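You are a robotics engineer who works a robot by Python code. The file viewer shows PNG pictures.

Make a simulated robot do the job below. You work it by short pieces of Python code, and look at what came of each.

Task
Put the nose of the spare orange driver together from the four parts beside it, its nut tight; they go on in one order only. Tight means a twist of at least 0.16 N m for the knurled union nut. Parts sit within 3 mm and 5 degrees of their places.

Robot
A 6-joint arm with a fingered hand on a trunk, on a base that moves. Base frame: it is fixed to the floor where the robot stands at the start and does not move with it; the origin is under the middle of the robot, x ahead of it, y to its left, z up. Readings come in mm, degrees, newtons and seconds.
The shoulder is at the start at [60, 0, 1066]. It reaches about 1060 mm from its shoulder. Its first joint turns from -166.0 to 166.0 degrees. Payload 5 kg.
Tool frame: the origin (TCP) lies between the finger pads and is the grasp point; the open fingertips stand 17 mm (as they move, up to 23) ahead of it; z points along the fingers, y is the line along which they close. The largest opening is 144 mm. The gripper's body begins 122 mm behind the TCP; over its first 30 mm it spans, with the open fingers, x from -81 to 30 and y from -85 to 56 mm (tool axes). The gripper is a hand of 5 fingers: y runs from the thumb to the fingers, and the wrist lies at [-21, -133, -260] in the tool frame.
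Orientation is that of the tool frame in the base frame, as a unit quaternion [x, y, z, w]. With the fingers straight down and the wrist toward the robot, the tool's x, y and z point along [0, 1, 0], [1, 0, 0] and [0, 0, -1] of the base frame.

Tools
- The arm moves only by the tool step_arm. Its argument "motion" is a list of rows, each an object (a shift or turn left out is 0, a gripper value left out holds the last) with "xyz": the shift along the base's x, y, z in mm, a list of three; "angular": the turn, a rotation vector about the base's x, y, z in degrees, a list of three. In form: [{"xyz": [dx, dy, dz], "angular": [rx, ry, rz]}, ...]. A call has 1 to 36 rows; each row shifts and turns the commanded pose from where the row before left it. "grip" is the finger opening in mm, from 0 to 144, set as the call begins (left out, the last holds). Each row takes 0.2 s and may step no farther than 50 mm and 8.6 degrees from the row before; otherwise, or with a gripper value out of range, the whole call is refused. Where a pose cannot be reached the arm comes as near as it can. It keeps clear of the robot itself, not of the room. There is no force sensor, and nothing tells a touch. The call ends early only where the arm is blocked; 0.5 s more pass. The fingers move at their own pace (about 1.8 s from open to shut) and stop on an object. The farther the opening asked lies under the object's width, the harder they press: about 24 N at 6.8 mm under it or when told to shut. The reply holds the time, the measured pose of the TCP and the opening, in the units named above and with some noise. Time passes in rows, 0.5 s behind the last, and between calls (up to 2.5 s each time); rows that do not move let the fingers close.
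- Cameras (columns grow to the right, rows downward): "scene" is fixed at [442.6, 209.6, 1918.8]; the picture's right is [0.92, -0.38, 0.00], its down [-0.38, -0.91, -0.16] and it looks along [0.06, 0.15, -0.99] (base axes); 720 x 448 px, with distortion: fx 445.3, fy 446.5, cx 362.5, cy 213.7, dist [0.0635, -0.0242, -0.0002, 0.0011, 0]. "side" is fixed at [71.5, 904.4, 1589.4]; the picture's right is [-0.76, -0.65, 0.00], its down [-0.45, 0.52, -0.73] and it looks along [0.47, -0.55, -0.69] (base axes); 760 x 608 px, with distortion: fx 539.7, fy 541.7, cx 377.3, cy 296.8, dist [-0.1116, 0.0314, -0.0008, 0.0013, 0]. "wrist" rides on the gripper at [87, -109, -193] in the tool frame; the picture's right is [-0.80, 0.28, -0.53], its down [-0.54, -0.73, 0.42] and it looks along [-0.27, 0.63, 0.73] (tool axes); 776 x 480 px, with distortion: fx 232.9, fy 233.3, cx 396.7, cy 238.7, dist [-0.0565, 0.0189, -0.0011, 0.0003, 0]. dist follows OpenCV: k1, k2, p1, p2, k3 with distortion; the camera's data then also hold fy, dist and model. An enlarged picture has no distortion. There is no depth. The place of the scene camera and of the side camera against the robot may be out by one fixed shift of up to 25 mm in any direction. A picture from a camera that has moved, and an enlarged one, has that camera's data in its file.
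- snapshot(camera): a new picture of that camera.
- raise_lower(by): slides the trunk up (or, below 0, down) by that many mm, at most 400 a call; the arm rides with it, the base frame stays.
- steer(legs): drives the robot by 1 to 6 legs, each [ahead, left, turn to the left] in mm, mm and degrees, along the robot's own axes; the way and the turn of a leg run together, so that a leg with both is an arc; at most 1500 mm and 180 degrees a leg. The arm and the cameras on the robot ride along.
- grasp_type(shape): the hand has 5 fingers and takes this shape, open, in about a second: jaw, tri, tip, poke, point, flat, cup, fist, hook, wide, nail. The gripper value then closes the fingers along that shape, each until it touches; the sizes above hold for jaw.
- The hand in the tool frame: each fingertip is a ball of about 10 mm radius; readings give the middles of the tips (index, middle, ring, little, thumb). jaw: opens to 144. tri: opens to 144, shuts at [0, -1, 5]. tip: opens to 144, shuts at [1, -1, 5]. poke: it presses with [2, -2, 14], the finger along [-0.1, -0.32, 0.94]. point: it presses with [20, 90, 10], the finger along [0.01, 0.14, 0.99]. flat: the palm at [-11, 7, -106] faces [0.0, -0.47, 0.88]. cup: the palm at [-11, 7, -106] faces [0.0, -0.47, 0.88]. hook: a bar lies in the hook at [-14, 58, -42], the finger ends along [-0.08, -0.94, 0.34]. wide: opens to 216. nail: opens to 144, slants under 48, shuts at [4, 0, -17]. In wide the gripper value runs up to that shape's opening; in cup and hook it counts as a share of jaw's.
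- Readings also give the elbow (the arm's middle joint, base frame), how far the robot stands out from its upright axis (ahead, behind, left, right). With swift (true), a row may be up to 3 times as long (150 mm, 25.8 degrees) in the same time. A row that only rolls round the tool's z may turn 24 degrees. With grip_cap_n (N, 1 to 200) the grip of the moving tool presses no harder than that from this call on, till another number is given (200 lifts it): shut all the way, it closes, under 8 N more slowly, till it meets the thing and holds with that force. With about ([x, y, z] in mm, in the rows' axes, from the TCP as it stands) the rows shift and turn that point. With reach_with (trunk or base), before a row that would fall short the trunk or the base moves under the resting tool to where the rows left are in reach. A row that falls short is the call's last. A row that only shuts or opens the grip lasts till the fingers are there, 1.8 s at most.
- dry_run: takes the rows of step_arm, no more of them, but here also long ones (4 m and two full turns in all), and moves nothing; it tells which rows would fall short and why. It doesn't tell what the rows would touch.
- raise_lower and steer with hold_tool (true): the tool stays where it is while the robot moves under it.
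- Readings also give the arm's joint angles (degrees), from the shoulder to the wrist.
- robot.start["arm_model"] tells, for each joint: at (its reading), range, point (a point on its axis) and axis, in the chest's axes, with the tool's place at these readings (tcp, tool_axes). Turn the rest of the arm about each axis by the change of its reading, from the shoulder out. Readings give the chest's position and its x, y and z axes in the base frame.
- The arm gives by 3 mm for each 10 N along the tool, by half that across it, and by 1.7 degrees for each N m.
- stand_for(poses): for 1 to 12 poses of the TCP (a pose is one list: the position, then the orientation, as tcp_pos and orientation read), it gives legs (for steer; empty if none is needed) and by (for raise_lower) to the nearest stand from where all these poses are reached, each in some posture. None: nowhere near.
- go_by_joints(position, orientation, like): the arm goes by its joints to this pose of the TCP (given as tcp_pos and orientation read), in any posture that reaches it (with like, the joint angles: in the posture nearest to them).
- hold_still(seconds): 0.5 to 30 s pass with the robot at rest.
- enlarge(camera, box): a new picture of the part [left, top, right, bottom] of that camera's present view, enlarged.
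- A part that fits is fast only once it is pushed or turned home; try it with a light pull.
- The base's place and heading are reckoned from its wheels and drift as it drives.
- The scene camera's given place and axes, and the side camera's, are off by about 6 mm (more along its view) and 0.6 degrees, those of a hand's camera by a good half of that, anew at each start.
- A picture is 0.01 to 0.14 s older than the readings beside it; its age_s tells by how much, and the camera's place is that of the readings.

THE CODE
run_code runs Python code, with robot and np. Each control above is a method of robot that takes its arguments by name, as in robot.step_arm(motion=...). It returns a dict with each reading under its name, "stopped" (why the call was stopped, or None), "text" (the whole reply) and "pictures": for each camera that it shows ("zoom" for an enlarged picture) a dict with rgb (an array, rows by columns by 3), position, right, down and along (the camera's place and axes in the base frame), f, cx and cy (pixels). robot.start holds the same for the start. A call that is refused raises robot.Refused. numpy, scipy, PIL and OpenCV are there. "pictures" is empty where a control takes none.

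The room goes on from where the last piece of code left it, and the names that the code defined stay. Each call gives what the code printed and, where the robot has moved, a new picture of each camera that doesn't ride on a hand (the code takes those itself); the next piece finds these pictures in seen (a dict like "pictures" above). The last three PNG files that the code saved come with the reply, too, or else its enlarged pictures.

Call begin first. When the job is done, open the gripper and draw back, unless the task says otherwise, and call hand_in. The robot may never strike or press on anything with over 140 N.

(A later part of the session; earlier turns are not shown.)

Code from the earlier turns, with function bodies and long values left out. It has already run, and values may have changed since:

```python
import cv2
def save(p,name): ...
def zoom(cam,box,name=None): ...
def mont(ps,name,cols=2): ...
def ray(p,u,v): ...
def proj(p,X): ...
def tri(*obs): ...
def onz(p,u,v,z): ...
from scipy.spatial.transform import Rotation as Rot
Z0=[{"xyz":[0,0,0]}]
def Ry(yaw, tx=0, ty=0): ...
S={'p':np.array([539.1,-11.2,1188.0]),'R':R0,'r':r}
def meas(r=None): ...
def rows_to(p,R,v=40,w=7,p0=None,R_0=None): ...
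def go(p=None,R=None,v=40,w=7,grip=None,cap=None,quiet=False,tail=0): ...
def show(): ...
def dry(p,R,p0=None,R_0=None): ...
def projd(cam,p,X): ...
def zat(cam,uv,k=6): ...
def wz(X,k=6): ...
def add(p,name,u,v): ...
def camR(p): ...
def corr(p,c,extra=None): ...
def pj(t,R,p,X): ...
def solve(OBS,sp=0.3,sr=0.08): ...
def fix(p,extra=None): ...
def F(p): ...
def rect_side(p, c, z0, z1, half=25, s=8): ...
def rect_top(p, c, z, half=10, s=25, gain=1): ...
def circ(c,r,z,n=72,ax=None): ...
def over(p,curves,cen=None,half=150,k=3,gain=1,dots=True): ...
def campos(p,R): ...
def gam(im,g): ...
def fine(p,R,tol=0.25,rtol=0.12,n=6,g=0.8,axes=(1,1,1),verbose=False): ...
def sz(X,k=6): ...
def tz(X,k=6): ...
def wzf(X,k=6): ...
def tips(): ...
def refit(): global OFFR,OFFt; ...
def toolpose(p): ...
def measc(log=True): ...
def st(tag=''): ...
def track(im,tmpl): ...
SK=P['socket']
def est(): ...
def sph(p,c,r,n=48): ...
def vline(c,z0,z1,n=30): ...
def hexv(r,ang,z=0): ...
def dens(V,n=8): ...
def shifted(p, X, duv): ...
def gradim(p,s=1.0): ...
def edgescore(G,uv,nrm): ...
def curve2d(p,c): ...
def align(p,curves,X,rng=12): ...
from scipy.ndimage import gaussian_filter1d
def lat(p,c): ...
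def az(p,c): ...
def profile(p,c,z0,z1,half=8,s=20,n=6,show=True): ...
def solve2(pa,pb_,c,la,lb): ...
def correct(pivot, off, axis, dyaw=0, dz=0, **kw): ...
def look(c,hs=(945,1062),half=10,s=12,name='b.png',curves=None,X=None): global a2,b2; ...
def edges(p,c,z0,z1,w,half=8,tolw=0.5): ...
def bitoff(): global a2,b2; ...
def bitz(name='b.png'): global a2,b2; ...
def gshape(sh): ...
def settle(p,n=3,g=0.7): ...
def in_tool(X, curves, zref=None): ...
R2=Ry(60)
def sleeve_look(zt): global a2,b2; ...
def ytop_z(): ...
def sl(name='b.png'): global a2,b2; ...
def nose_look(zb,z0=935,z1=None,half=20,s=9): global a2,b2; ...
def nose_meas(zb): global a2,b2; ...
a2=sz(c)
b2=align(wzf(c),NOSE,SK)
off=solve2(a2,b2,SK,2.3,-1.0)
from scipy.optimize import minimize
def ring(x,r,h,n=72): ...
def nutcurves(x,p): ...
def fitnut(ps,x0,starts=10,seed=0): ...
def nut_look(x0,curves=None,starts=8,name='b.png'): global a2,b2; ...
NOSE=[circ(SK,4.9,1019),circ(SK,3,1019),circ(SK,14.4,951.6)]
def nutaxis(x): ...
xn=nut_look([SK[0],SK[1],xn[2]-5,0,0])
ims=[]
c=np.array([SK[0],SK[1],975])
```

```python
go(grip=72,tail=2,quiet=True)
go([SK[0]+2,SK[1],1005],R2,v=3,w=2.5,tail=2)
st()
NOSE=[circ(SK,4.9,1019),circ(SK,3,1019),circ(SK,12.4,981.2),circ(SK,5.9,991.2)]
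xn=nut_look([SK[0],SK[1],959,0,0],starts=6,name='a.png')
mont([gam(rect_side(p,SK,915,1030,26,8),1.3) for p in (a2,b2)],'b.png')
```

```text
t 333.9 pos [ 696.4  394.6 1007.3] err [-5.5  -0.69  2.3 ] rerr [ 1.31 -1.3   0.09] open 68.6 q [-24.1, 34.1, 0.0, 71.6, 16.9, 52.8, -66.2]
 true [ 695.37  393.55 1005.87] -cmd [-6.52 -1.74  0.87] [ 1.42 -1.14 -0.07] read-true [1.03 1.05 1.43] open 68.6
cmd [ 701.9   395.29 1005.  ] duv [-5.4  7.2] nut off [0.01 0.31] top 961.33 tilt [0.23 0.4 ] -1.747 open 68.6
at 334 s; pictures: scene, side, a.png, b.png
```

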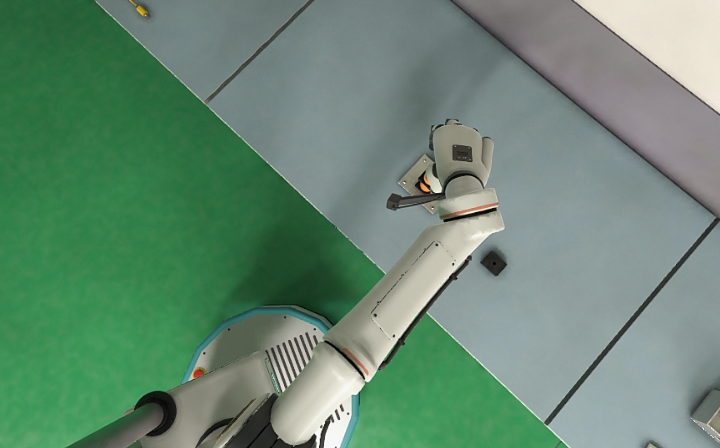

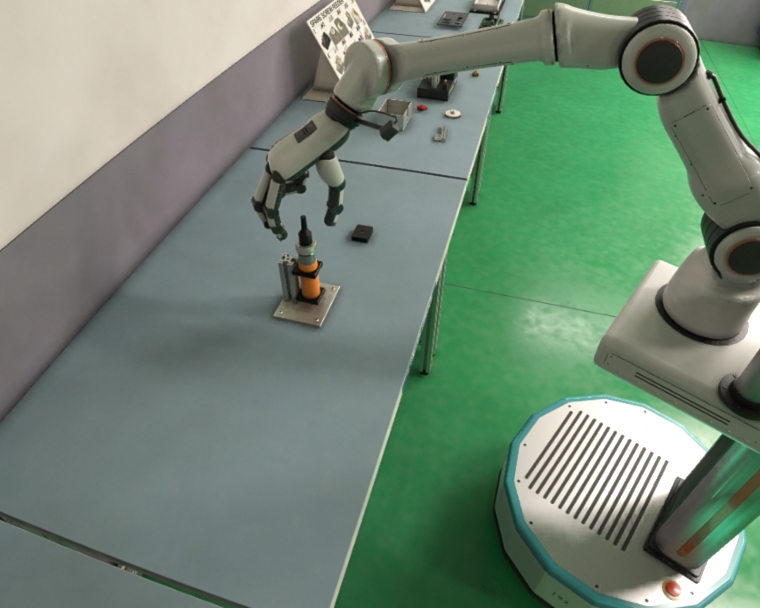

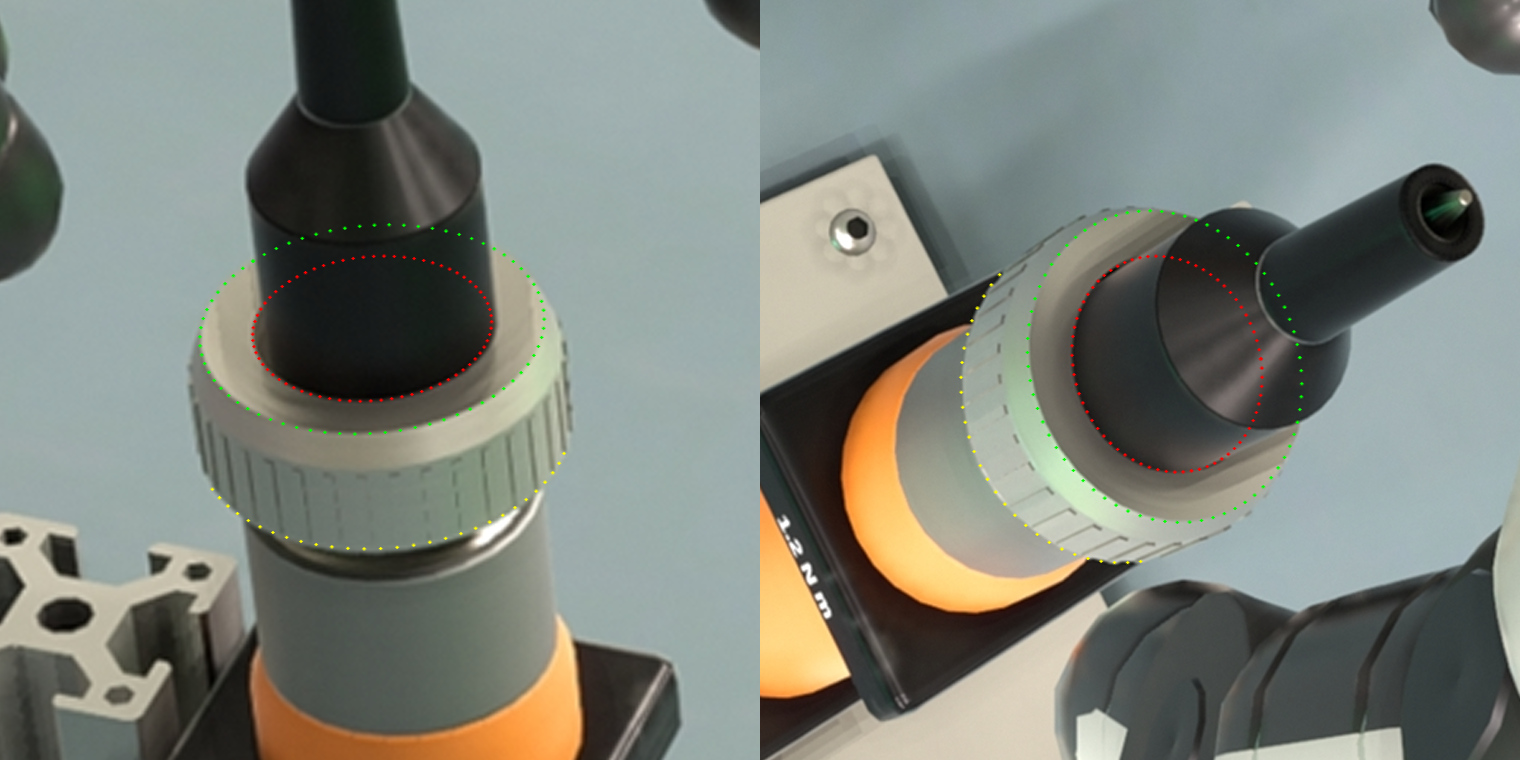

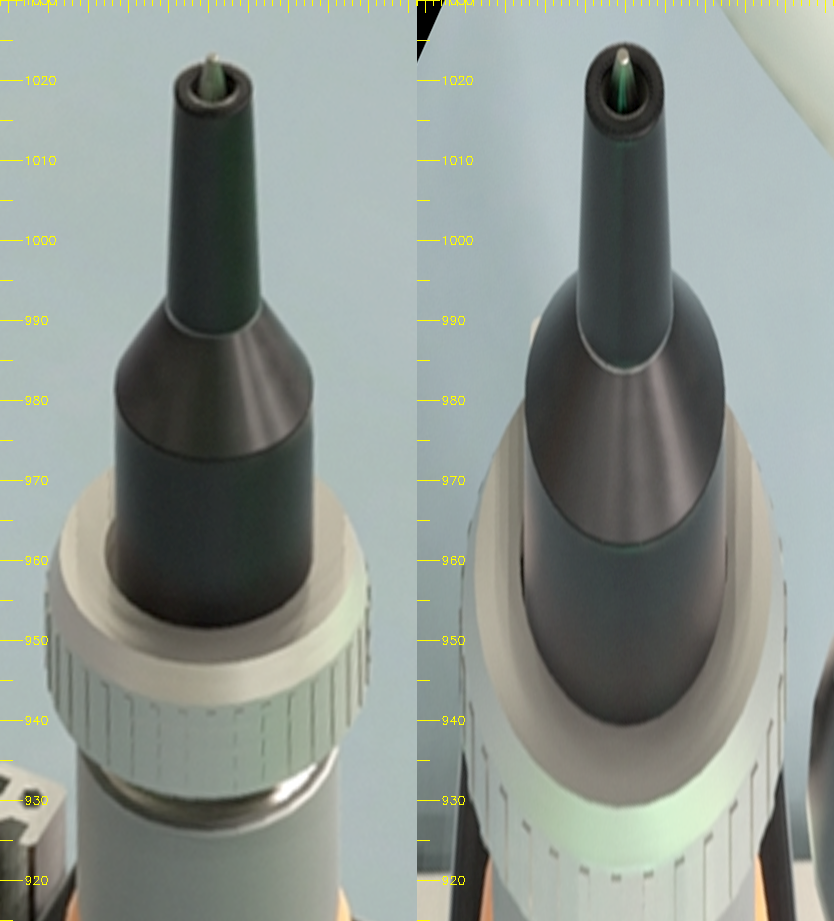

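```python
mp,mR=est(); S['p']=mp.copy(); S['R']=mR
NC0=np.array([0,-0.8,0])
def ptcp(yaw,z): return np.array([SK[0],SK[1],z])-Ry(yaw).apply(NC0)
go(ptcp(60,1000),Ry(60),v=3,tail=1)
go(ptcp(60,958),Ry(60),v=6,tail=1)
go(ptcp(100,958),Ry(100),w=6,tail=1)
BI=[]
for ya in [100,85,70,55,40,25,10,-5,-20,-35,-50,-35,-20,-5,10,25,40,55,70,85,100]:
    go(ptcp(ya,958),Ry(ya),w=5,tail=1,quiet=True); mp,mR=est()
    BI.append(np.r_[ya,mp-S['p'],(mR*S['R'].inv()).as_rotvec(degrees=True)]); print(BI[-1],S['r']['joint angles'],S['r']['trunk travel left (down, up)'])
BI=np.array(BI)
```

```text
t 335.0 pos [ 701.1  396.  1001.4] err [0.8  0.01 1.4 ] rerr [ 0.41 -0.23  0.09] open 68.6 q [-24.3, 36.3, 0.0, 68.5, 14.3, 55.0, -64.9]
t 336.8 pos [700.2 396.6 957.7] err [-0.1   0.61 -0.3 ] rerr [ 0.44 -0.12  0.09] open 68.6 q [-24.3, 38.0, 0.0, 71.8, 18.4, 49.8, -66.9]
t 338.9 pos [700.7 397.3 957.4] err [ 0.94  1.22 -0.6 ] rerr [ 0.01 -0.11 -0.36] open 68.6 q [-21.3, 57.7, 0.0, 38.2, 9.2, 93.5, -112.4]
[100.     0.76   0.39  -0.74   0.16   0.03  -0.37] [-21.3, 57.7, 0.0, 38.2, 9.2, 93.5, -112.3] [-475.0, 115.0]
[85.    0.05 -0.25 -0.44  0.24  0.02 -0.26] [-21.8, 47.9, 0.0, 55.2, 16.3, 74.6, -97.0] [-475.0, 115.0]
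[70.    0.03 -0.7  -0.47  0.38  0.17 -0.48] [-22.9, 41.3, 0.0, 66.4, 19.4, 58.9, -79.9] [-475.0, 115.0]
[55.   -0.22  0.14  0.3   0.32  0.02 -0.29] [-25.1, 36.6, 0.0, 73.9, 16.2, 46.1, -58.7] [-475.0, 115.0]
[40.    0.95  0.07 -0.66  0.02 -0.51 -0.26] [-28.1, 33.5, 0.0, 78.9, 3.9, 36.2, -30.0] [-475.0, 115.0]
[25.    1.08 -0.01 -0.19  0.28 -0.4  -0.57] [-31.2, 32.3, 0.0, 80.9, -16.9, 34.5, 3.6] [-475.0, 115.0]
[10.    0.82 -0.69  0.09  0.27 -0.41 -0.18] [-34.3, 33.0, 0.0, 79.7, -36.3, 40.8, 31.1] [-475.0, 115.0]
[-5.    0.92 -0.19  0.24 -0.11 -0.37 -0.25] [-37.3, 35.7, 0.0, 75.6, -49.2, 52.7, 48.7] [-475.0, 115.0]
[-20.     1.1   -0.39   0.26  -0.33   0.01  -0.39] [-39.7, 40.1, 0.0, 68.2, -56.9, 67.7, 58.5] [-475.0, 115.0]
[-35.     0.99  -0.67   0.21  -0.18  -0.4   -0.66] [-41.2, 45.9, 0.0, 58.6, -62.9, 83.4, 64.7] [-475.0, 115.0]
[-50.     1.4   -0.61  -1.06  -0.55   0.02  -0.46] [-41.9, 54.9, 0.0, 43.1, -69.5, 102.7, 64.6] [-475.0, 115.0]
[-35.     1.65   0.06  -0.91  -0.44  -0.03  -0.16] [-41.2, 46.1, 0.0, 58.2, -62.7, 83.6, 63.8] [-475.0, 115.0]
[-20.     1.83  -0.05   1.19  -0.22   0.01   0.02] [-39.6, 39.9, 0.0, 68.5, -56.6, 67.3, 58.2] [-475.0, 115.0]
[-5.    1.88 -0.4   0.75 -0.2  -0.24 -0.1 ] [-37.3, 35.6, 0.0, 75.6, -49.2, 52.8, 48.4] [-475.0, 115.0]
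[10.    1.16  0.41  0.89 -0.2  -0.52 -0.33] [-34.5, 33.0, 0.0, 79.7, -37.1, 41.1, 31.4] [-475.0, 115.0]
[25.    1.22  0.13  0.77  0.14 -0.46 -0.05] [-31.1, 32.4, 0.0, 80.7, -16.3, 34.5, 2.6] [-475.0, 115.0]
[40.    1.17  0.19  0.35 -0.12 -0.32 -0.25] [-28.0, 33.6, 0.0, 78.7, 3.8, 36.8, -30.2] [-475.0, 115.0]
[55.    0.25  0.3   0.06  0.43 -0.3  -0.14] [-25.1, 36.5, 0.0, 74.2, 16.6, 45.6, -59.1] [-475.0, 115.0]
[70.    0.76  0.56 -0.39  0.05 -0.16 -0.  ] [-23.1, 41.5, 0.0, 65.9, 18.9, 59.1, -80.0] [-475.0, 115.0]
[85.    0.27  0.43 -0.53  0.26 -0.09 -0.14] [-21.8, 47.9, 0.0, 55.2, 16.4, 74.4, -97.1] [-475.0, 115.0]
[100.     0.8    0.91  -0.1    0.59  -0.09  -0.04] [-21.2, 57.4, 0.0, 38.7, 9.8, 93.2, -112.9] [-475.0, 115.0]
at 362 s; pictures: scene, side
```

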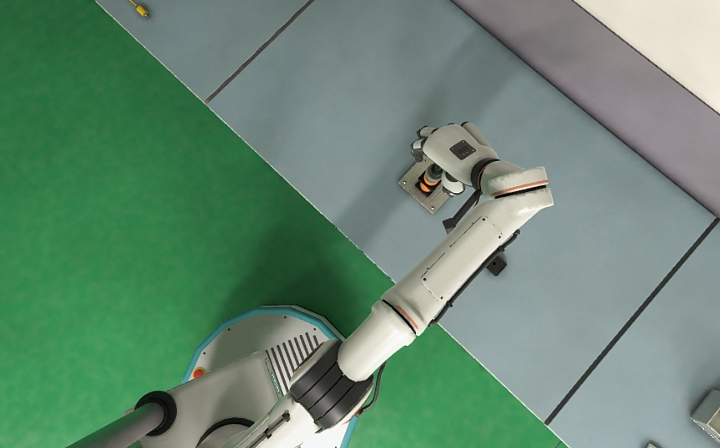

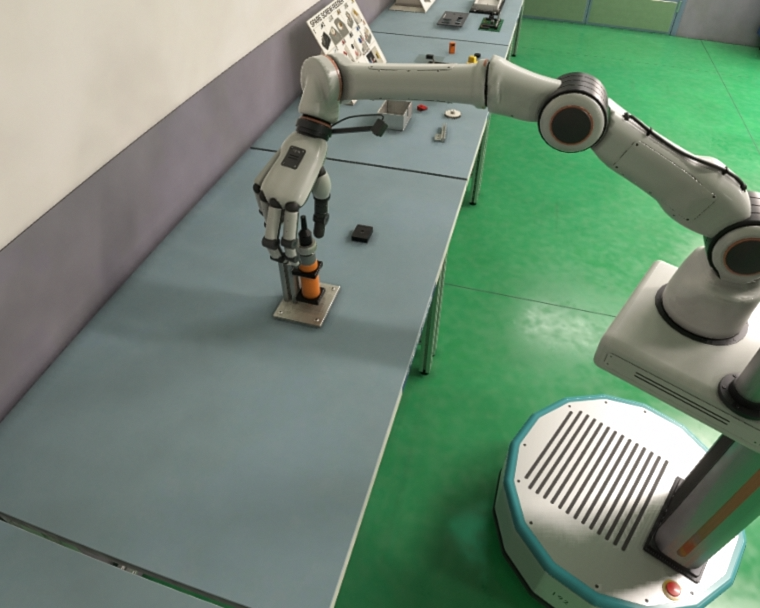

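```python
BIAS=np.array([0.7,-0.2,-0.1])
def pc_(yaw,z): return ptcp(yaw,z)-BIAS
def arc(y0,y1,z0,z1,w=5,grip=None,cap=None,tail=0):
    n=max(1,int(np.ceil(abs(y1-y0)/w))); rows=[]; p=S['p'].copy(); R=S['R']
    for i in range(1,n+1):
        ya=y0+(y1-y0)*i/n; pn_=pc_(ya,z0+(z1-z0)*i/n); Rn_=Ry(ya)
        rows.append({'xyz':(pn_-p).tolist(),'angular':(Rn_*R.inv()).as_rotvec(degrees=True).tolist()}); p=pn_;R=Rn_
    rows+=Z0*tail; assert len(rows)<=36
    kw={}
    if grip is not None: kw['grip']=grip
    if cap is not None: kw['grip_cap_n']=cap
    r=robot.step_arm(motion=rows,**kw); S['r']=r
    if r['stopped']:
        S['p'],S['R']=meas(r); print('STOPPED',r['text']); raise RuntimeError('stopped')
    S['p']=p;S['R']=R
def nutz(p,z0,rng=3):
    G=gradim(p,0.8); zs=np.arange(z0-rng,z0+rng,0.05); sc=[]
    a0=az(p,SK)
    def arcs(z):
        out=[]
        for r_,h,span in ((12.8,0,50),(18.45,0,60),(20.2,-14.2,60)):
            t=np.radians(a0+np.linspace(-span,span,41)); out.append(np.c_[SK[0]+r_*np.cos(t),SK[1]+r_*np.sin(t),np.full(41,z+h)])
        return out
    for z in zs:
        mn=[curve2d(p,c) for c in arcs(z)]; sc.append(edgescore(G,np.vstack([m[0] for m in mn]),np.vstack([m[1] for m in mn])).mean())
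    return zs[int(np.argmax(sc))]
def unwrap(p,zt,a0=None,span=75,s=8):
    a0=az(p,SK) if a0 is None else a0
    t=np.radians(a0+np.arange(-span*s,span*s+1)/s); z=np.arange(zt+1,zt-16,-0.125); T_,ZZ=np.meshgrid(t,z)
    X=np.dstack([SK[0]+20.2*np.cos(T_),SK[1]+20.2*np.sin(T_),ZZ]); uv=proj(p,X.reshape(-1,3)).reshape(*T_.shape,2).astype(np.float32)
    return cv2.remap(p['rgb'],uv[...,0],uv[...,1],cv2.INTER_CUBIC)
CN_=np.array([SK[0],SK[1],960.])
UW=[]
arc(100,60,958,958,6,grip=58,tail=1)
a=sz(CN_); zn=nutz(a,961); print('nut top',zn); UW.append(unwrap(a,zn))
arc(60,90,958,957.8,6,tail=1)
go(grip=0,cap=7,tail=8); print(S['r']['fingertips'])
go(grip=0,cap=10,tail=1,quiet=True)
arc(90,60,957.2,956.8,4,tail=1); show()
a=sz(CN_); b=wzf(CN_); print('nut top',nutz(a,zn),S['r']['fingertips']); ims=[over(a,[circ(SK,.1,960)],half=150,k=2.5),over(b,[circ(SK,.1,960)],half=240,k=375/240)]
arc(60,-30,956.8,956.2,4,tail=1); show(); print(S['r']['fingertips'])
go(grip=58,tail=3,quiet=True)
arc(-30,60,957.5,957.5,7.5,tail=1)
a=sz(CN_); zn=nutz(a,zn); print('nut top',zn); UW.append(unwrap(a,zn)); b=wzf(CN_)
ims+=[over(a,[circ(SK,.1,960)],half=150,k=2.5),over(b,[circ(SK,.1,960)],half=240,k=375/240)]
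mont(ims,'a.png'); mont(UW,'b.png',1)
```

```text
nut top 961.1499999999971
t 367.9 pos [699.5 396.3 957.7] err [ 0.3   0.01 -0.2 ] rerr [ 0.34 -0.   -0.11] open 30.7 q [-21.5, 50.5, 0.0, 50.9, 14.8, 80.2, -102.5]
[[12.8, 23.0, 5.5], [-12.0, 23.8, 5.6], [-35.8, -6.2, -91.4], [-53.0, -8.4, -100.0], [-0.8, -29.4, 3.6]]
t 370.4 pos [701.1 397.6 957.6] err [1.5  1.41 0.7 ] rerr [-0.03 -0.11  0.09] open 28.8 q [-24.4, 38.2, 0.0, 71.5, 17.9, 50.1, -66.7]
nut top 961.0999999999945 [[12.8, 23.0, 5.5], [-12.6, 22.1, 4.9], [-35.3, -5.9, -92.8], [-53.0, -8.4, -100.0], [0.1, -30.0, 3.8]]
t 375.4 pos [701.3 394.6 957.7] err [ 1.41 -0.49  1.4 ] rerr [-0.14 -0.21 -0.25] open 29.2 q [-40.8, 43.5, 0.0, 62.8, -60.8, 77.4, 63.3]
[[11.4, 23.5, 6.2], [-12.6, 22.1, 4.9], [-35.3, -5.9, -92.8], [-53.0, -8.4, -100.0], [0.1, -30.0, 3.8]]
nut top 960.7499999999948
at 380 s; pictures: scene, side, a.png, b.png
```

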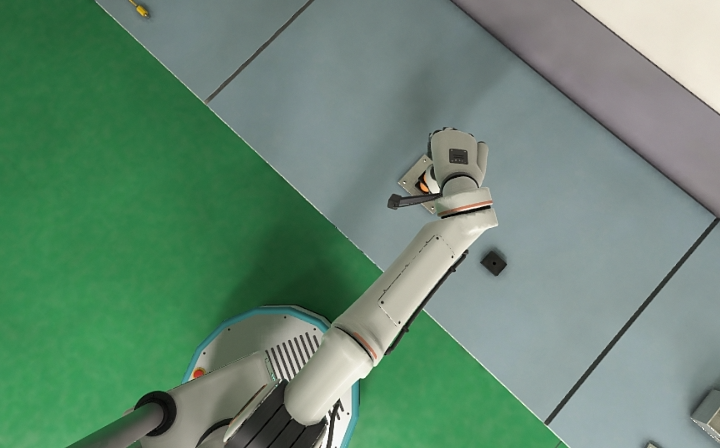

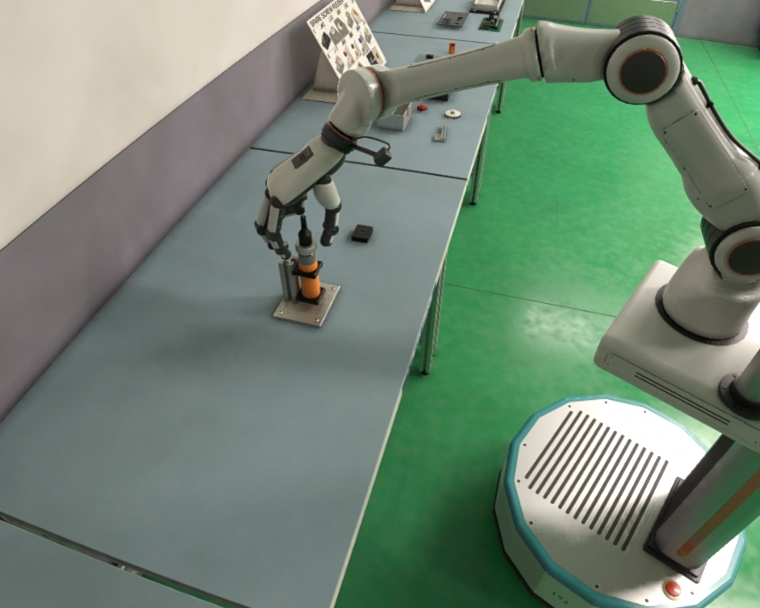

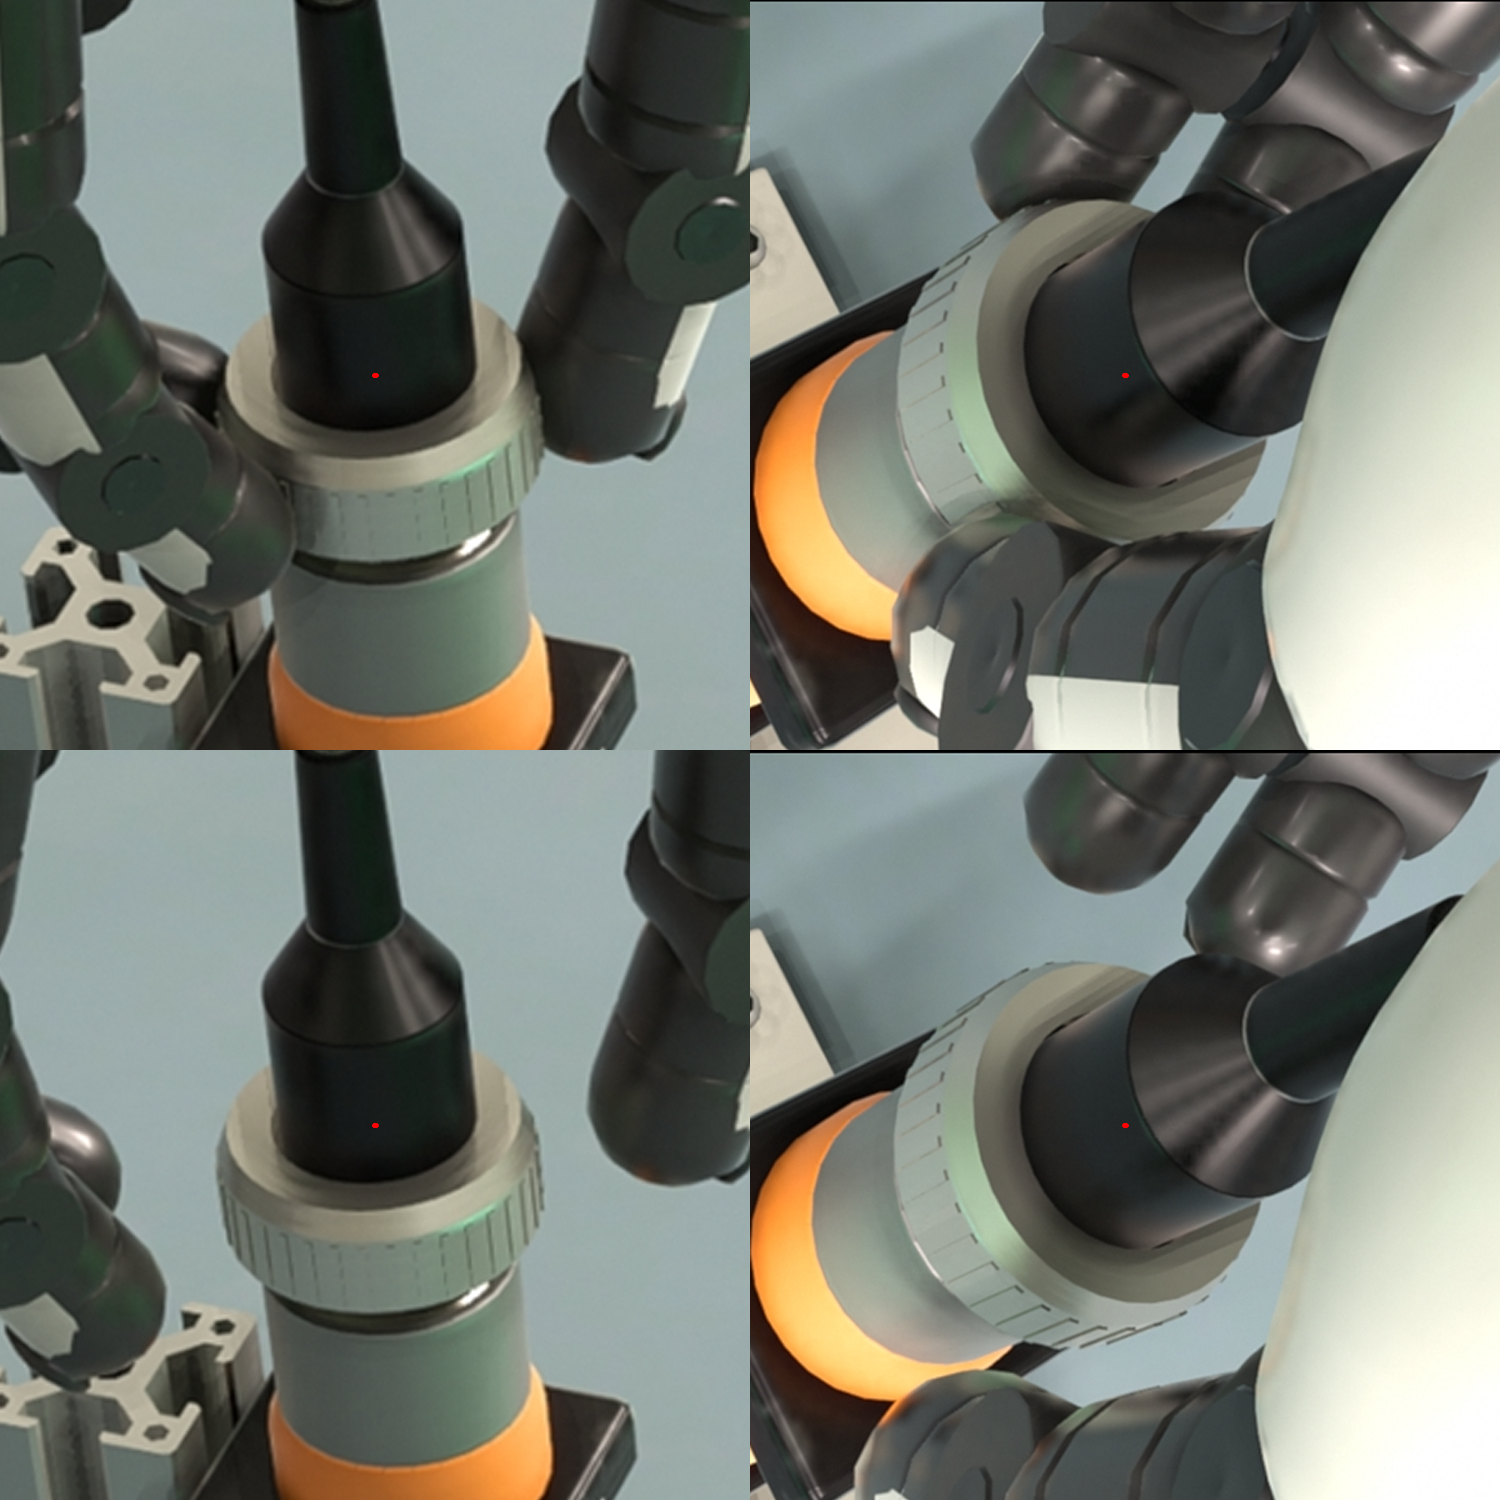

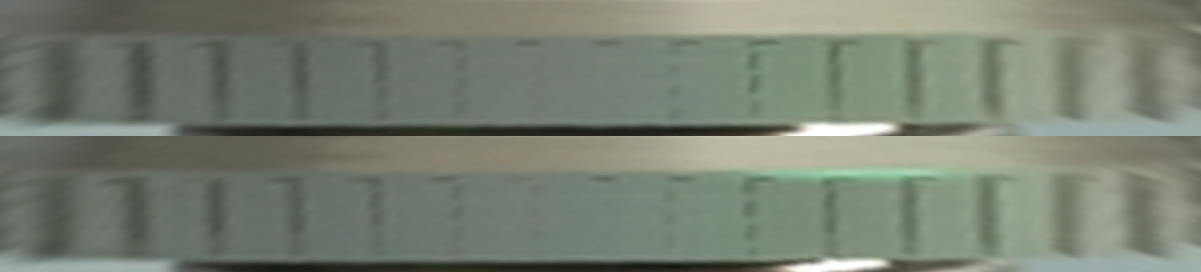

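```python
def phase(p,zt,rngs=((-55,-15),(15,55))):
    u=unwrap(p,zt).astype(float).mean(2)[48:112].mean(0); t=np.arange(len(u))/8-75
    hp=u/gaussian_filter1d(u,50)-1; out=[]
    for lo,hi in rngs:
        m=(t>=lo)&(t<hi); out.append((-hp[m]*np.exp(2j*np.pi*t[m]/10)).sum())
    return np.array([np.angle(o)/(2*np.pi)*10 for o in out])
def wrap10(x): return (x+5)%10-5
HIST=[(zn,phase(a,zn))]; print(HIST)
def stroke(y0=90,y1=-35,cap=6,press=0.7,dz=0.45):
    global zn,a
    z=zn-3.5
    arc(60,y0,z,z,7.5,tail=1)
    go(grip=0,cap=cap,tail=7,quiet=True); op0=S['r']['opening']
    arc(y0,y1,z-press,z-press-dz,5,tail=1)
    mp,mR=est(); lag=(mR*S['R'].inv()).as_rotvec(degrees=True); ft=S['r']['fingertips']; op=S['r']['opening']
    go(grip=56,tail=2,quiet=True)
    arc(y1,60,z-dz,z-dz,8,tail=1)
    a=sz(CN_); z2=nutz(a,zn,2); ph=phase(a,z2); d=wrap10(ph-HIST[-1][1]); 
    print('t',S['r']['clock'],'top %.2f d %.2f'%(z2,z2-zn),'dphase',d,'want',wrap10(y1-y0),'lag',lag,'open',op0,op,ft[0],ft[1],ft[4])
    HIST.append((z2,ph)); dzz=z2-zn; zn=z2
    return dzz,np.abs(wrap10(d-(y1-y0))).mean()
for i in range(6):
    dzz,e=stroke()
    if dzz>-0.15 or e>2: break
save(over(a,[circ(SK,.1,960)],half=150,k=2.5),'a.png')
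```

```text
[(np.float64(960.7499999999948), array([ 2.03, -1.55]))]
t 394.6 top 960.35 d -0.40 dphase [-4.67 -4.6 ] want -5 lag [-0.14 -0.49 -0.34] open 30.9 30.3 [12.6, 22.9, 5.9] [-12.2, 24.5, 6.1] [-0.4, -29.8, 3.6]
t 408.9 top 959.90 d -0.45 dphase [-3.88 -3.97] want -5 lag [-0.19 -0.59 -0.09] open 30.3 31.6 [12.2, 24.0, 5.0] [-14.1, 23.0, 6.0] [-0.4, -29.4, 3.3]
t 423.2 top 959.45 d -0.45 dphase [-0.49 -0.52] want -5 lag [-0.24 -0.29 -0.05] open 32.4 32.0 [12.6, 23.7, 5.2] [-11.6, 23.0, 5.2] [0.3, -29.1, 4.1]
at 423 s; pictures: scene, side, a.png
```

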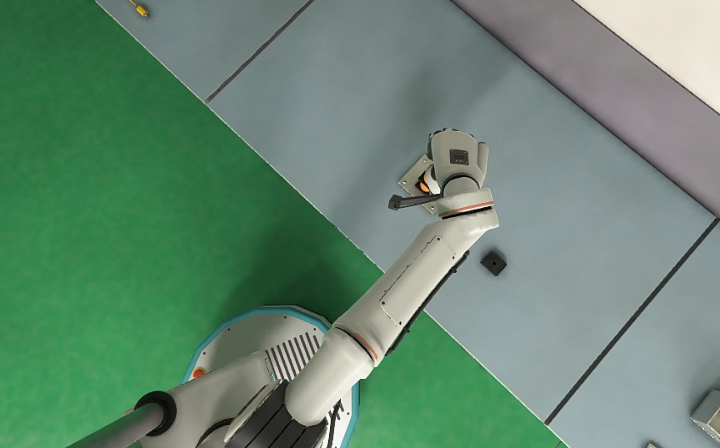

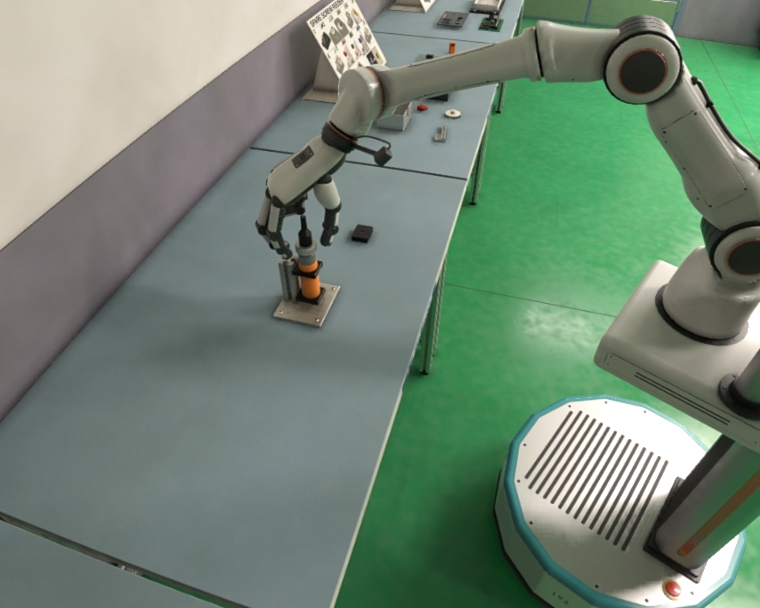

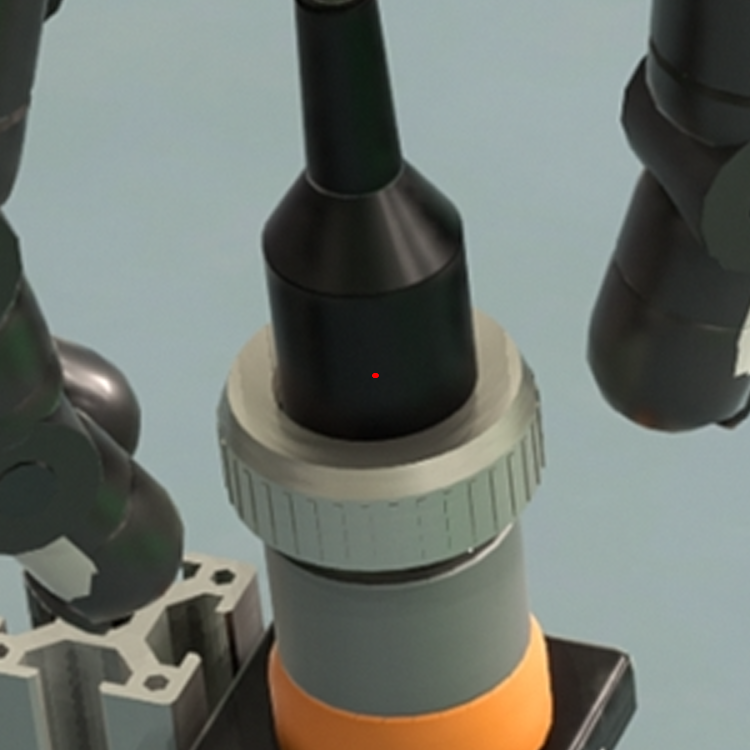

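```python
for i in range(14):
    dzz,e=stroke()
    if dzz>-0.25: break
b=wzf(CN_)
mont([over(a,[circ(SK,.1,960)],half=150,k=2.5),over(b,[circ(SK,.1,960)],half=240,k=375/240)],'a.png')
```

```text
t 437.3 top 959.05 d -0.40 dphase [-0.27 -0.19] want -5 lag [-0.05 -0.15 -0.11] open 32.8 31.6 [12.3, 25.2, 6.0] [-11.3, 25.0, 5.4] [1.0, -29.0, 3.9]
t 451.5 top 958.65 d -0.40 dphase [-0.53 -0.56] want -5 lag [ 0.09 -0.12  0.05] open 30.6 31.5 [11.3, 23.9, 5.4] [-11.2, 24.1, 4.5] [-1.4, -29.2, 4.3]
t 466.4 top 958.25 d -0.40 dphase [1.56 1.49] want -5 lag [-0.15 -0.34  0.14] open 34.4 32.2 [12.5, 24.0, 5.7] [-12.3, 24.3, 5.4] [-1.1, -30.8, 4.8]
t 481.6 top 957.85 d -0.40 dphase [-1.34 -1.25] want -5 lag [ 0.09 -0.21 -0.02] open 31.9 27.3 [12.5, 24.3, 5.4] [-11.4, 23.5, 5.1] [-1.3, -28.9, 5.1]
t 495.9 top 957.45 d -0.40 dphase [1.11 1.08] want -5 lag [-0.19 -0.09 -0.  ] open 32.2 33.1 [12.2, 23.2, 6.0] [-11.8, 21.7, 3.5] [-1.2, -31.3, 4.2]
t 510.9 top 957.05 d -0.40 dphase [-0.35 -0.39] want -5 lag [ 0.01 -0.37  0.25] open 32.9 32.5 [11.7, 26.4, 5.0] [-12.1, 22.8, 4.9] [0.3, -29.1, 3.9]
t 525.3 top 956.60 d -0.45 dphase [-0.   -0.01] want -5 lag [ 0.19 -0.12  0.53] open 35.0 32.6 [12.0, 25.8, 4.9] [-11.8, 22.8, 4.8] [1.4, -29.6, 5.4]
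t 539.1 top 956.30 d -0.30 dphase [-0.14 -0.14] want -5 lag [-0.02 -0.09  0.52] open 34.7 32.2 [12.1, 26.7, 5.2] [-10.9, 24.5, 5.2] [-6.5, -27.8, 4.1]
t 553.2 top 956.25 d -0.05 dphase [4.01 4.17] want -5 lag [0.06 0.01 0.53] open 31.2 30.6 [12.5, 25.2, 4.9] [-12.5, 22.5, 3.8] [-4.4, -30.2, 5.1]
at 553 s; pictures: scene, side, a.png
```

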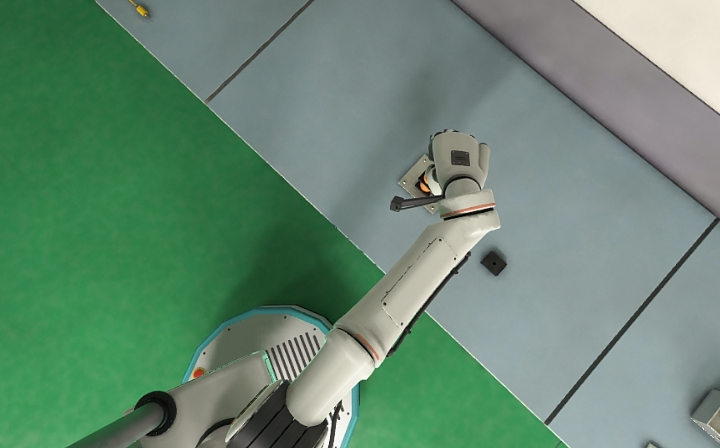

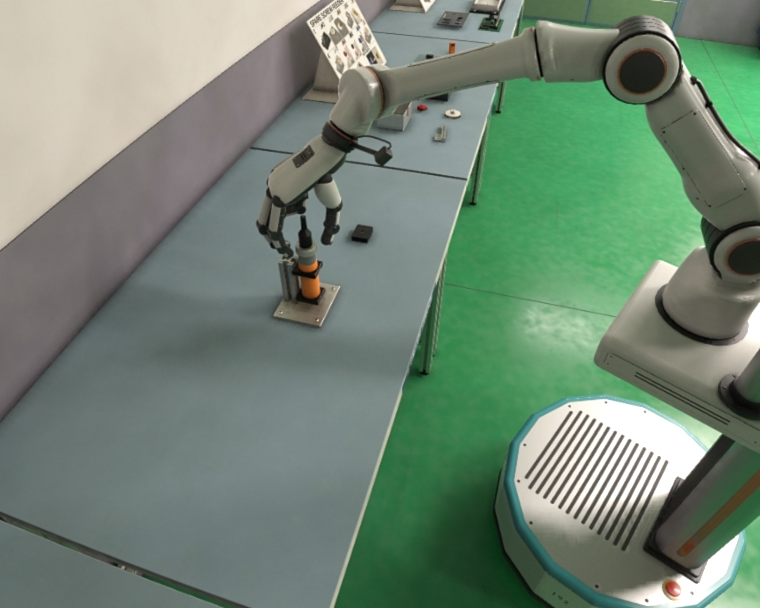

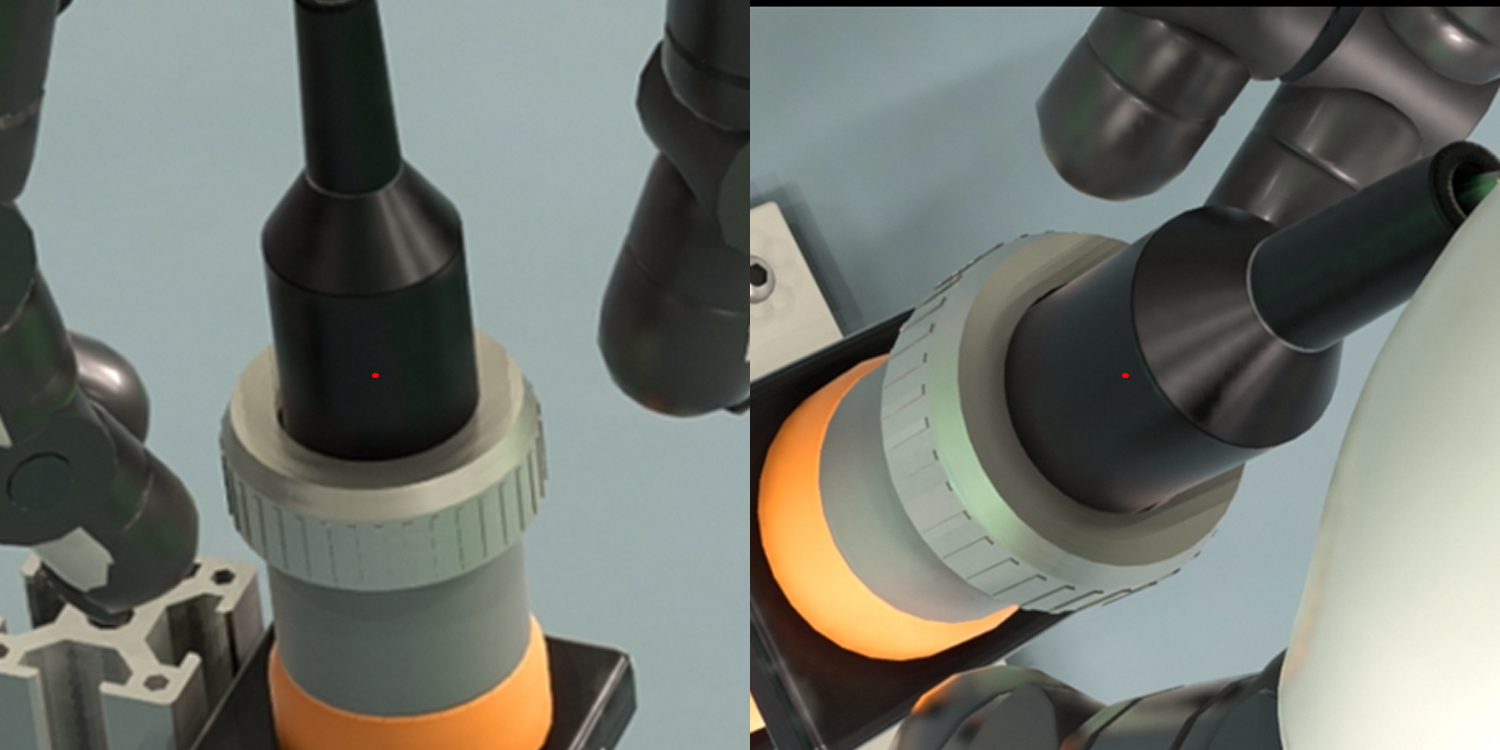

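```python
def lagrun(y0,y1,z,step=4,img=False):
    out=[]
    ys=np.arange(y0,y1-1e-6,-step)
    for ya,yb in zip(ys[:-1],ys[1:]):
        arc(ya,yb,z,z,2,tail=1); mp,mR=est(); r2=meas()[1]
        row=[yb,*(mp-S['p']),*(mR*S['R'].inv()).as_rotvec(degrees=True),(r2*S['R'].inv()).as_rotvec(degrees=True)[2]]
        if img:
            a=sz(CN_); row+=[nutz(a,zn,1),phase(a,zn,((15,45),))[0]]; print(np.array(row),S['r']['opening'],S['r']['fingertips'][4])
        out.append(row)
    return np.array(out)
z=zn-3.7
arc(60,72,z,z,6,tail=1)
FR=lagrun(72,32,z); print(FR); print(FR.mean(0))
```

```text
[[68.    2.59 -5.46  6.    0.17  0.11  0.55  0.55]
 [64.    2.96 -5.21  4.93  0.36 -0.21  0.29  0.23]
 [60.    2.53 -5.36  4.48  0.38  0.05  0.47  0.45]
 [56.    2.94 -4.9   6.13  0.06 -0.21  0.21  0.17]
 [52.    2.87 -4.55  5.69  0.13  0.05  0.42  0.55]
 [48.    3.22 -4.92  5.22  0.26 -0.17  0.14  0.06]
 [44.    2.82 -4.08  5.1   0.19 -0.06  0.3   0.35]
 [40.    2.88 -4.31  5.76 -0.01 -0.25  0.42  0.56]
 [36.    2.73 -4.6   5.21 -0.24 -0.4   0.24  0.25]
 [32.    1.75 -4.71  5.04  0.04 -0.19  0.27  0.2 ]]
[50.    2.73 -4.81  5.36  0.13 -0.13  0.33  0.34]
at 563 s; pictures: scene, side
```

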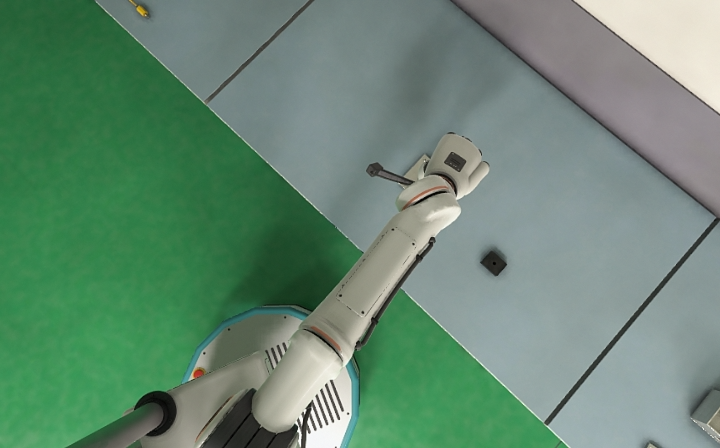

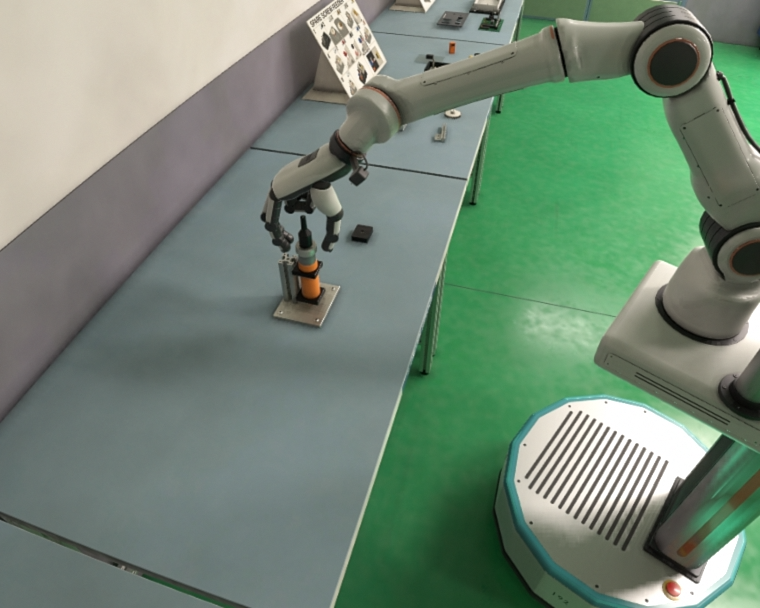

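```python
m=FR.mean(0)
S['p']=S['p']+m[1:4]-BIAS; S['R']=Rot.from_rotvec(m[4:7],degrees=True)*S['R']
go(pc_(32,z),Ry(32),v=2,tail=1)
arc(32,72,z,z,6,tail=1)
FR=lagrun(72,32,z); print(FR); print(FR.mean(0),FR.std(0))
arc(32,60,z,z,6,tail=1)
a=sz(CN_); b=wzf(CN_); print(nutz(a,zn,1),phase(a,zn),HIST[-1])
mont([over(a,[circ(SK,.1,960)],half=150,k=2.5),over(b,[circ(SK,.1,960)],half=240,k=375/240)],'a.png')
```

```text
t 564.2 pos [699.2 395.8 951.7] err [-0.67 -0.12 -0.95] rerr [-0.11 -0.2   0.  ] open 56.9 q [-29.7, 32.9, 0.0, 80.6, -5.9, 34.0, -13.0]
[[68.   -1.41  0.39 -0.86 -0.22  0.04 -0.16 -0.15]
 [64.   -1.36 -0.43 -0.62  0.02 -0.1   0.19  0.23]
 [60.   -0.09  0.68 -0.44  0.13  0.18 -0.09 -0.02]
 [56.   -1.13 -0.59  1.01 -0.08  0.15  0.12  0.28]
 [52.   -1.09  0.59  0.48 -0.09  0.17 -0.08 -0.03]
 [48.    0.66  0.72  1.6   0.34 -0.1   0.1   0.16]
 [44.    0.71  1.04  0.79 -0.01 -0.35 -0.06 -0.05]
 [40.   -0.04  0.32 -0.03  0.01  0.07 -0.12 -0.05]
 [36.    0.05  0.74  0.15  0.09  0.04  0.26  0.25]
 [32.    0.35  0.22 -0.76 -0.09 -0.22 -0.14  0.  ]]
[50.   -0.34  0.37  0.13  0.01 -0.01  0.    0.06] [11.49  0.79  0.49  0.79  0.14  0.17  0.14  0.15]
956.2499999999761 [-2.93  3.55] (np.float64(956.249999999977), array([-2.95,  3.58]))
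at 576 s; pictures: scene, side, a.png
```

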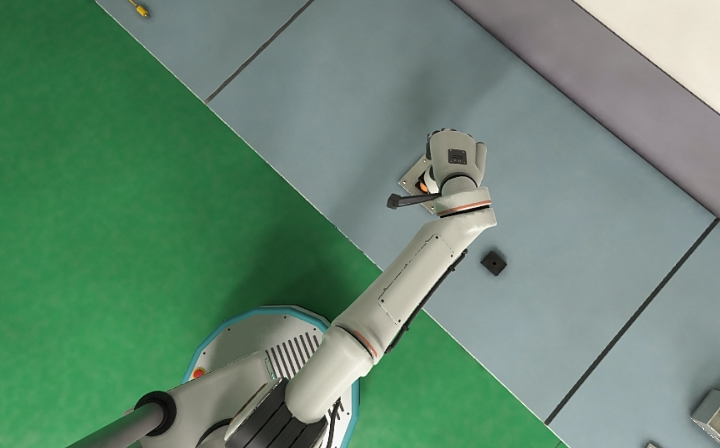

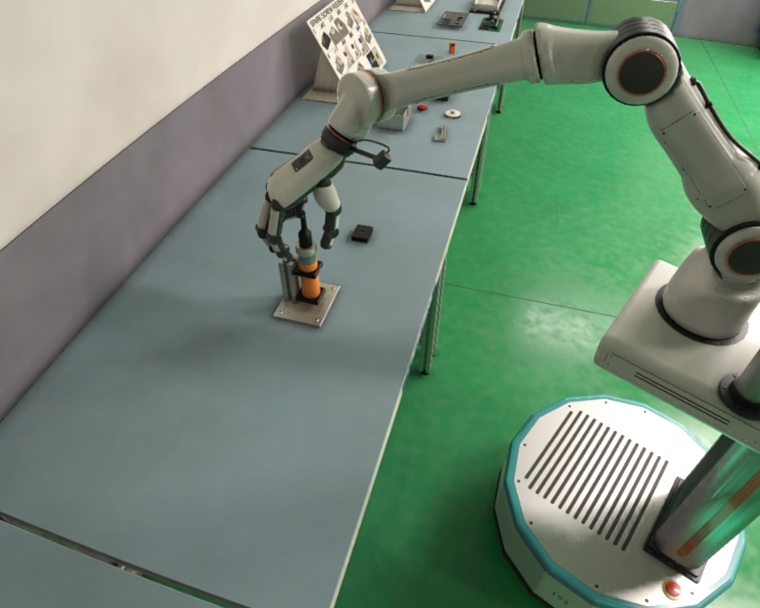

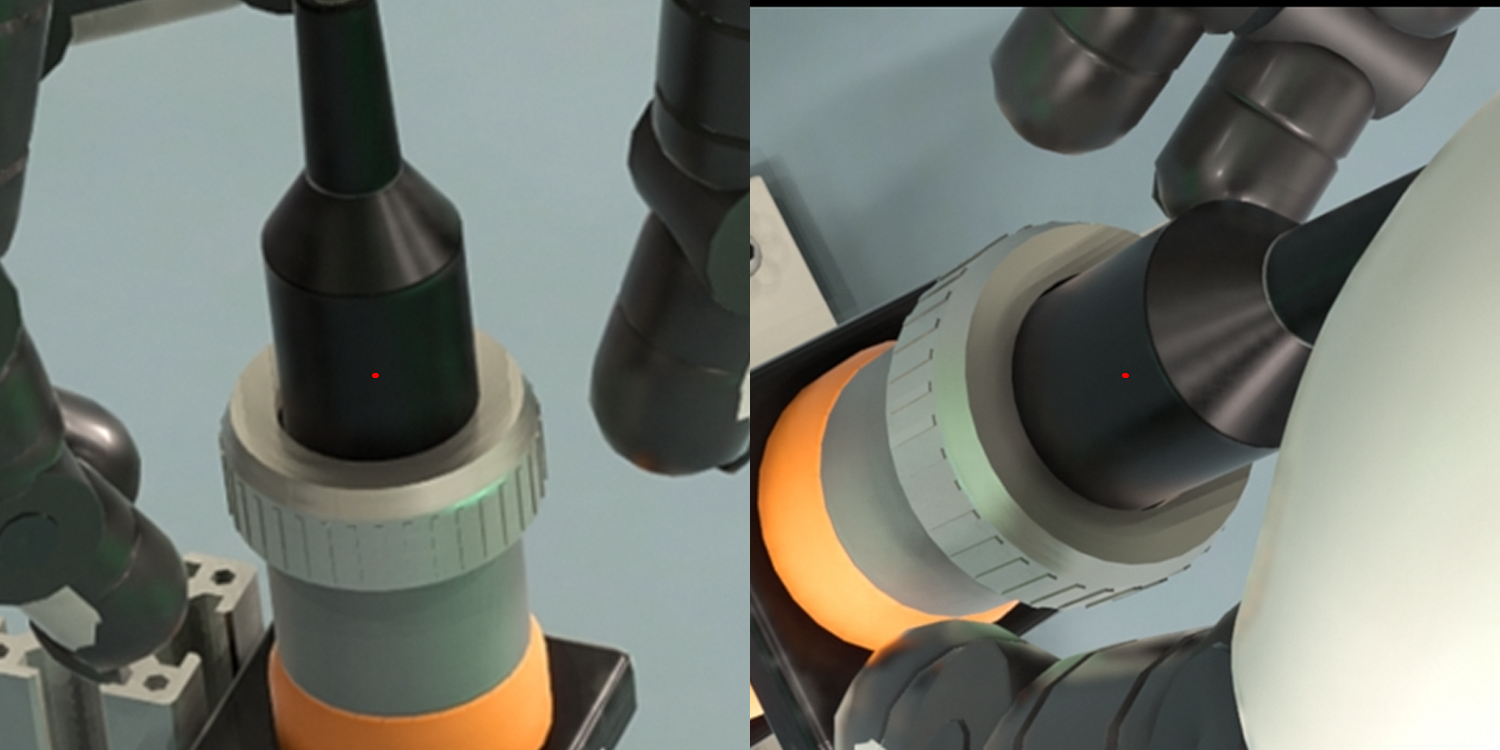

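```python
BIAS=np.array([0.3,0.0,0.0])
arc(60,72,z,z,6,tail=1)
go(grip=0,cap=10,tail=8); print(S['r']['fingertips'])
a=sz(CN_); print('phase',phase(a,zn,((15,45),)))
L1=lagrun(72,32,z,img=True); print(L1.mean(0))
a=sz(CN_); b=wzf(CN_)
mont([over(a,[circ(SK,.1,960)],half=150,k=2.5),over(b,[circ(SK,.1,960)],half=240,k=375/240)],'a.png')
```

```text
t 579.6 pos [698.5 396.8 952.4] err [-1.34  0.75 -0.15] rerr [-0.05 -0.34 -0.19] open 32.0 q [-23.0, 41.9, 0.0, 66.0, 19.4, 59.8, -82.6]
[[12.5, 23.7, 5.2], [-11.2, 24.5, 5.2], [-34.5, -7.2, -91.4], [-51.7, -7.9, -99.7], [0.7, -29.4, 4.4]]
phase [3.64]
[ 68.    -1.53   1.24   0.17   0.12  -0.18   0.24   0.32 956.3    3.65] 32.0 [-1.1, -28.8, 4.2]
[ 64.    -0.57   0.34  -0.5   -0.01   0.1    0.62   0.35 956.3    3.63] 31.9 [-1.7, -28.5, 4.7]
[ 60.     0.7   -0.25   0.78  -0.01  -0.41   0.34   0.45 956.3    3.6 ] 31.7 [-1.7, -28.5, 4.7]
[ 56.     0.33  -0.66   0.82  -0.12   0.     0.07   0.06 956.3    3.65] 31.8 [-0.1, -28.8, 4.1]
[ 52.    -0.33   0.26   0.7   -0.     0.     0.49   0.44 956.3    3.67] 31.8 [-0.1, -28.8, 4.1]
[ 48.    -0.56   0.63   0.02  -0.01  -0.17   0.5    0.27 956.25   3.64] 31.8 [-0.1, -28.8, 4.1]
[ 44.    -1.3    1.11   0.21  -0.08   0.03   0.46   0.46 956.25   1.94] 31.8 [-0.8, -28.4, 4.6]
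[ 40.    -0.31   0.74   0.56  -0.3   -0.25   0.48   0.46 956.25   0.12] 31.5 [-0.8, -28.4, 4.6]
[ 36.    -0.42   0.5    0.32   0.16  -0.18   0.48   0.61 956.25  -2.09] 32.3 [0.0, -29.2, 4.0]
[ 32.    -0.68   1.13  -0.     0.04  -0.16   0.43   0.36 956.25  -3.89] 32.8 [0.0, -29.2, 4.0]
[ 50.    -0.47   0.51   0.31  -0.02  -0.12   0.41   0.38 956.27   1.79]
at 587 s; pictures: scene, side, a.png
```

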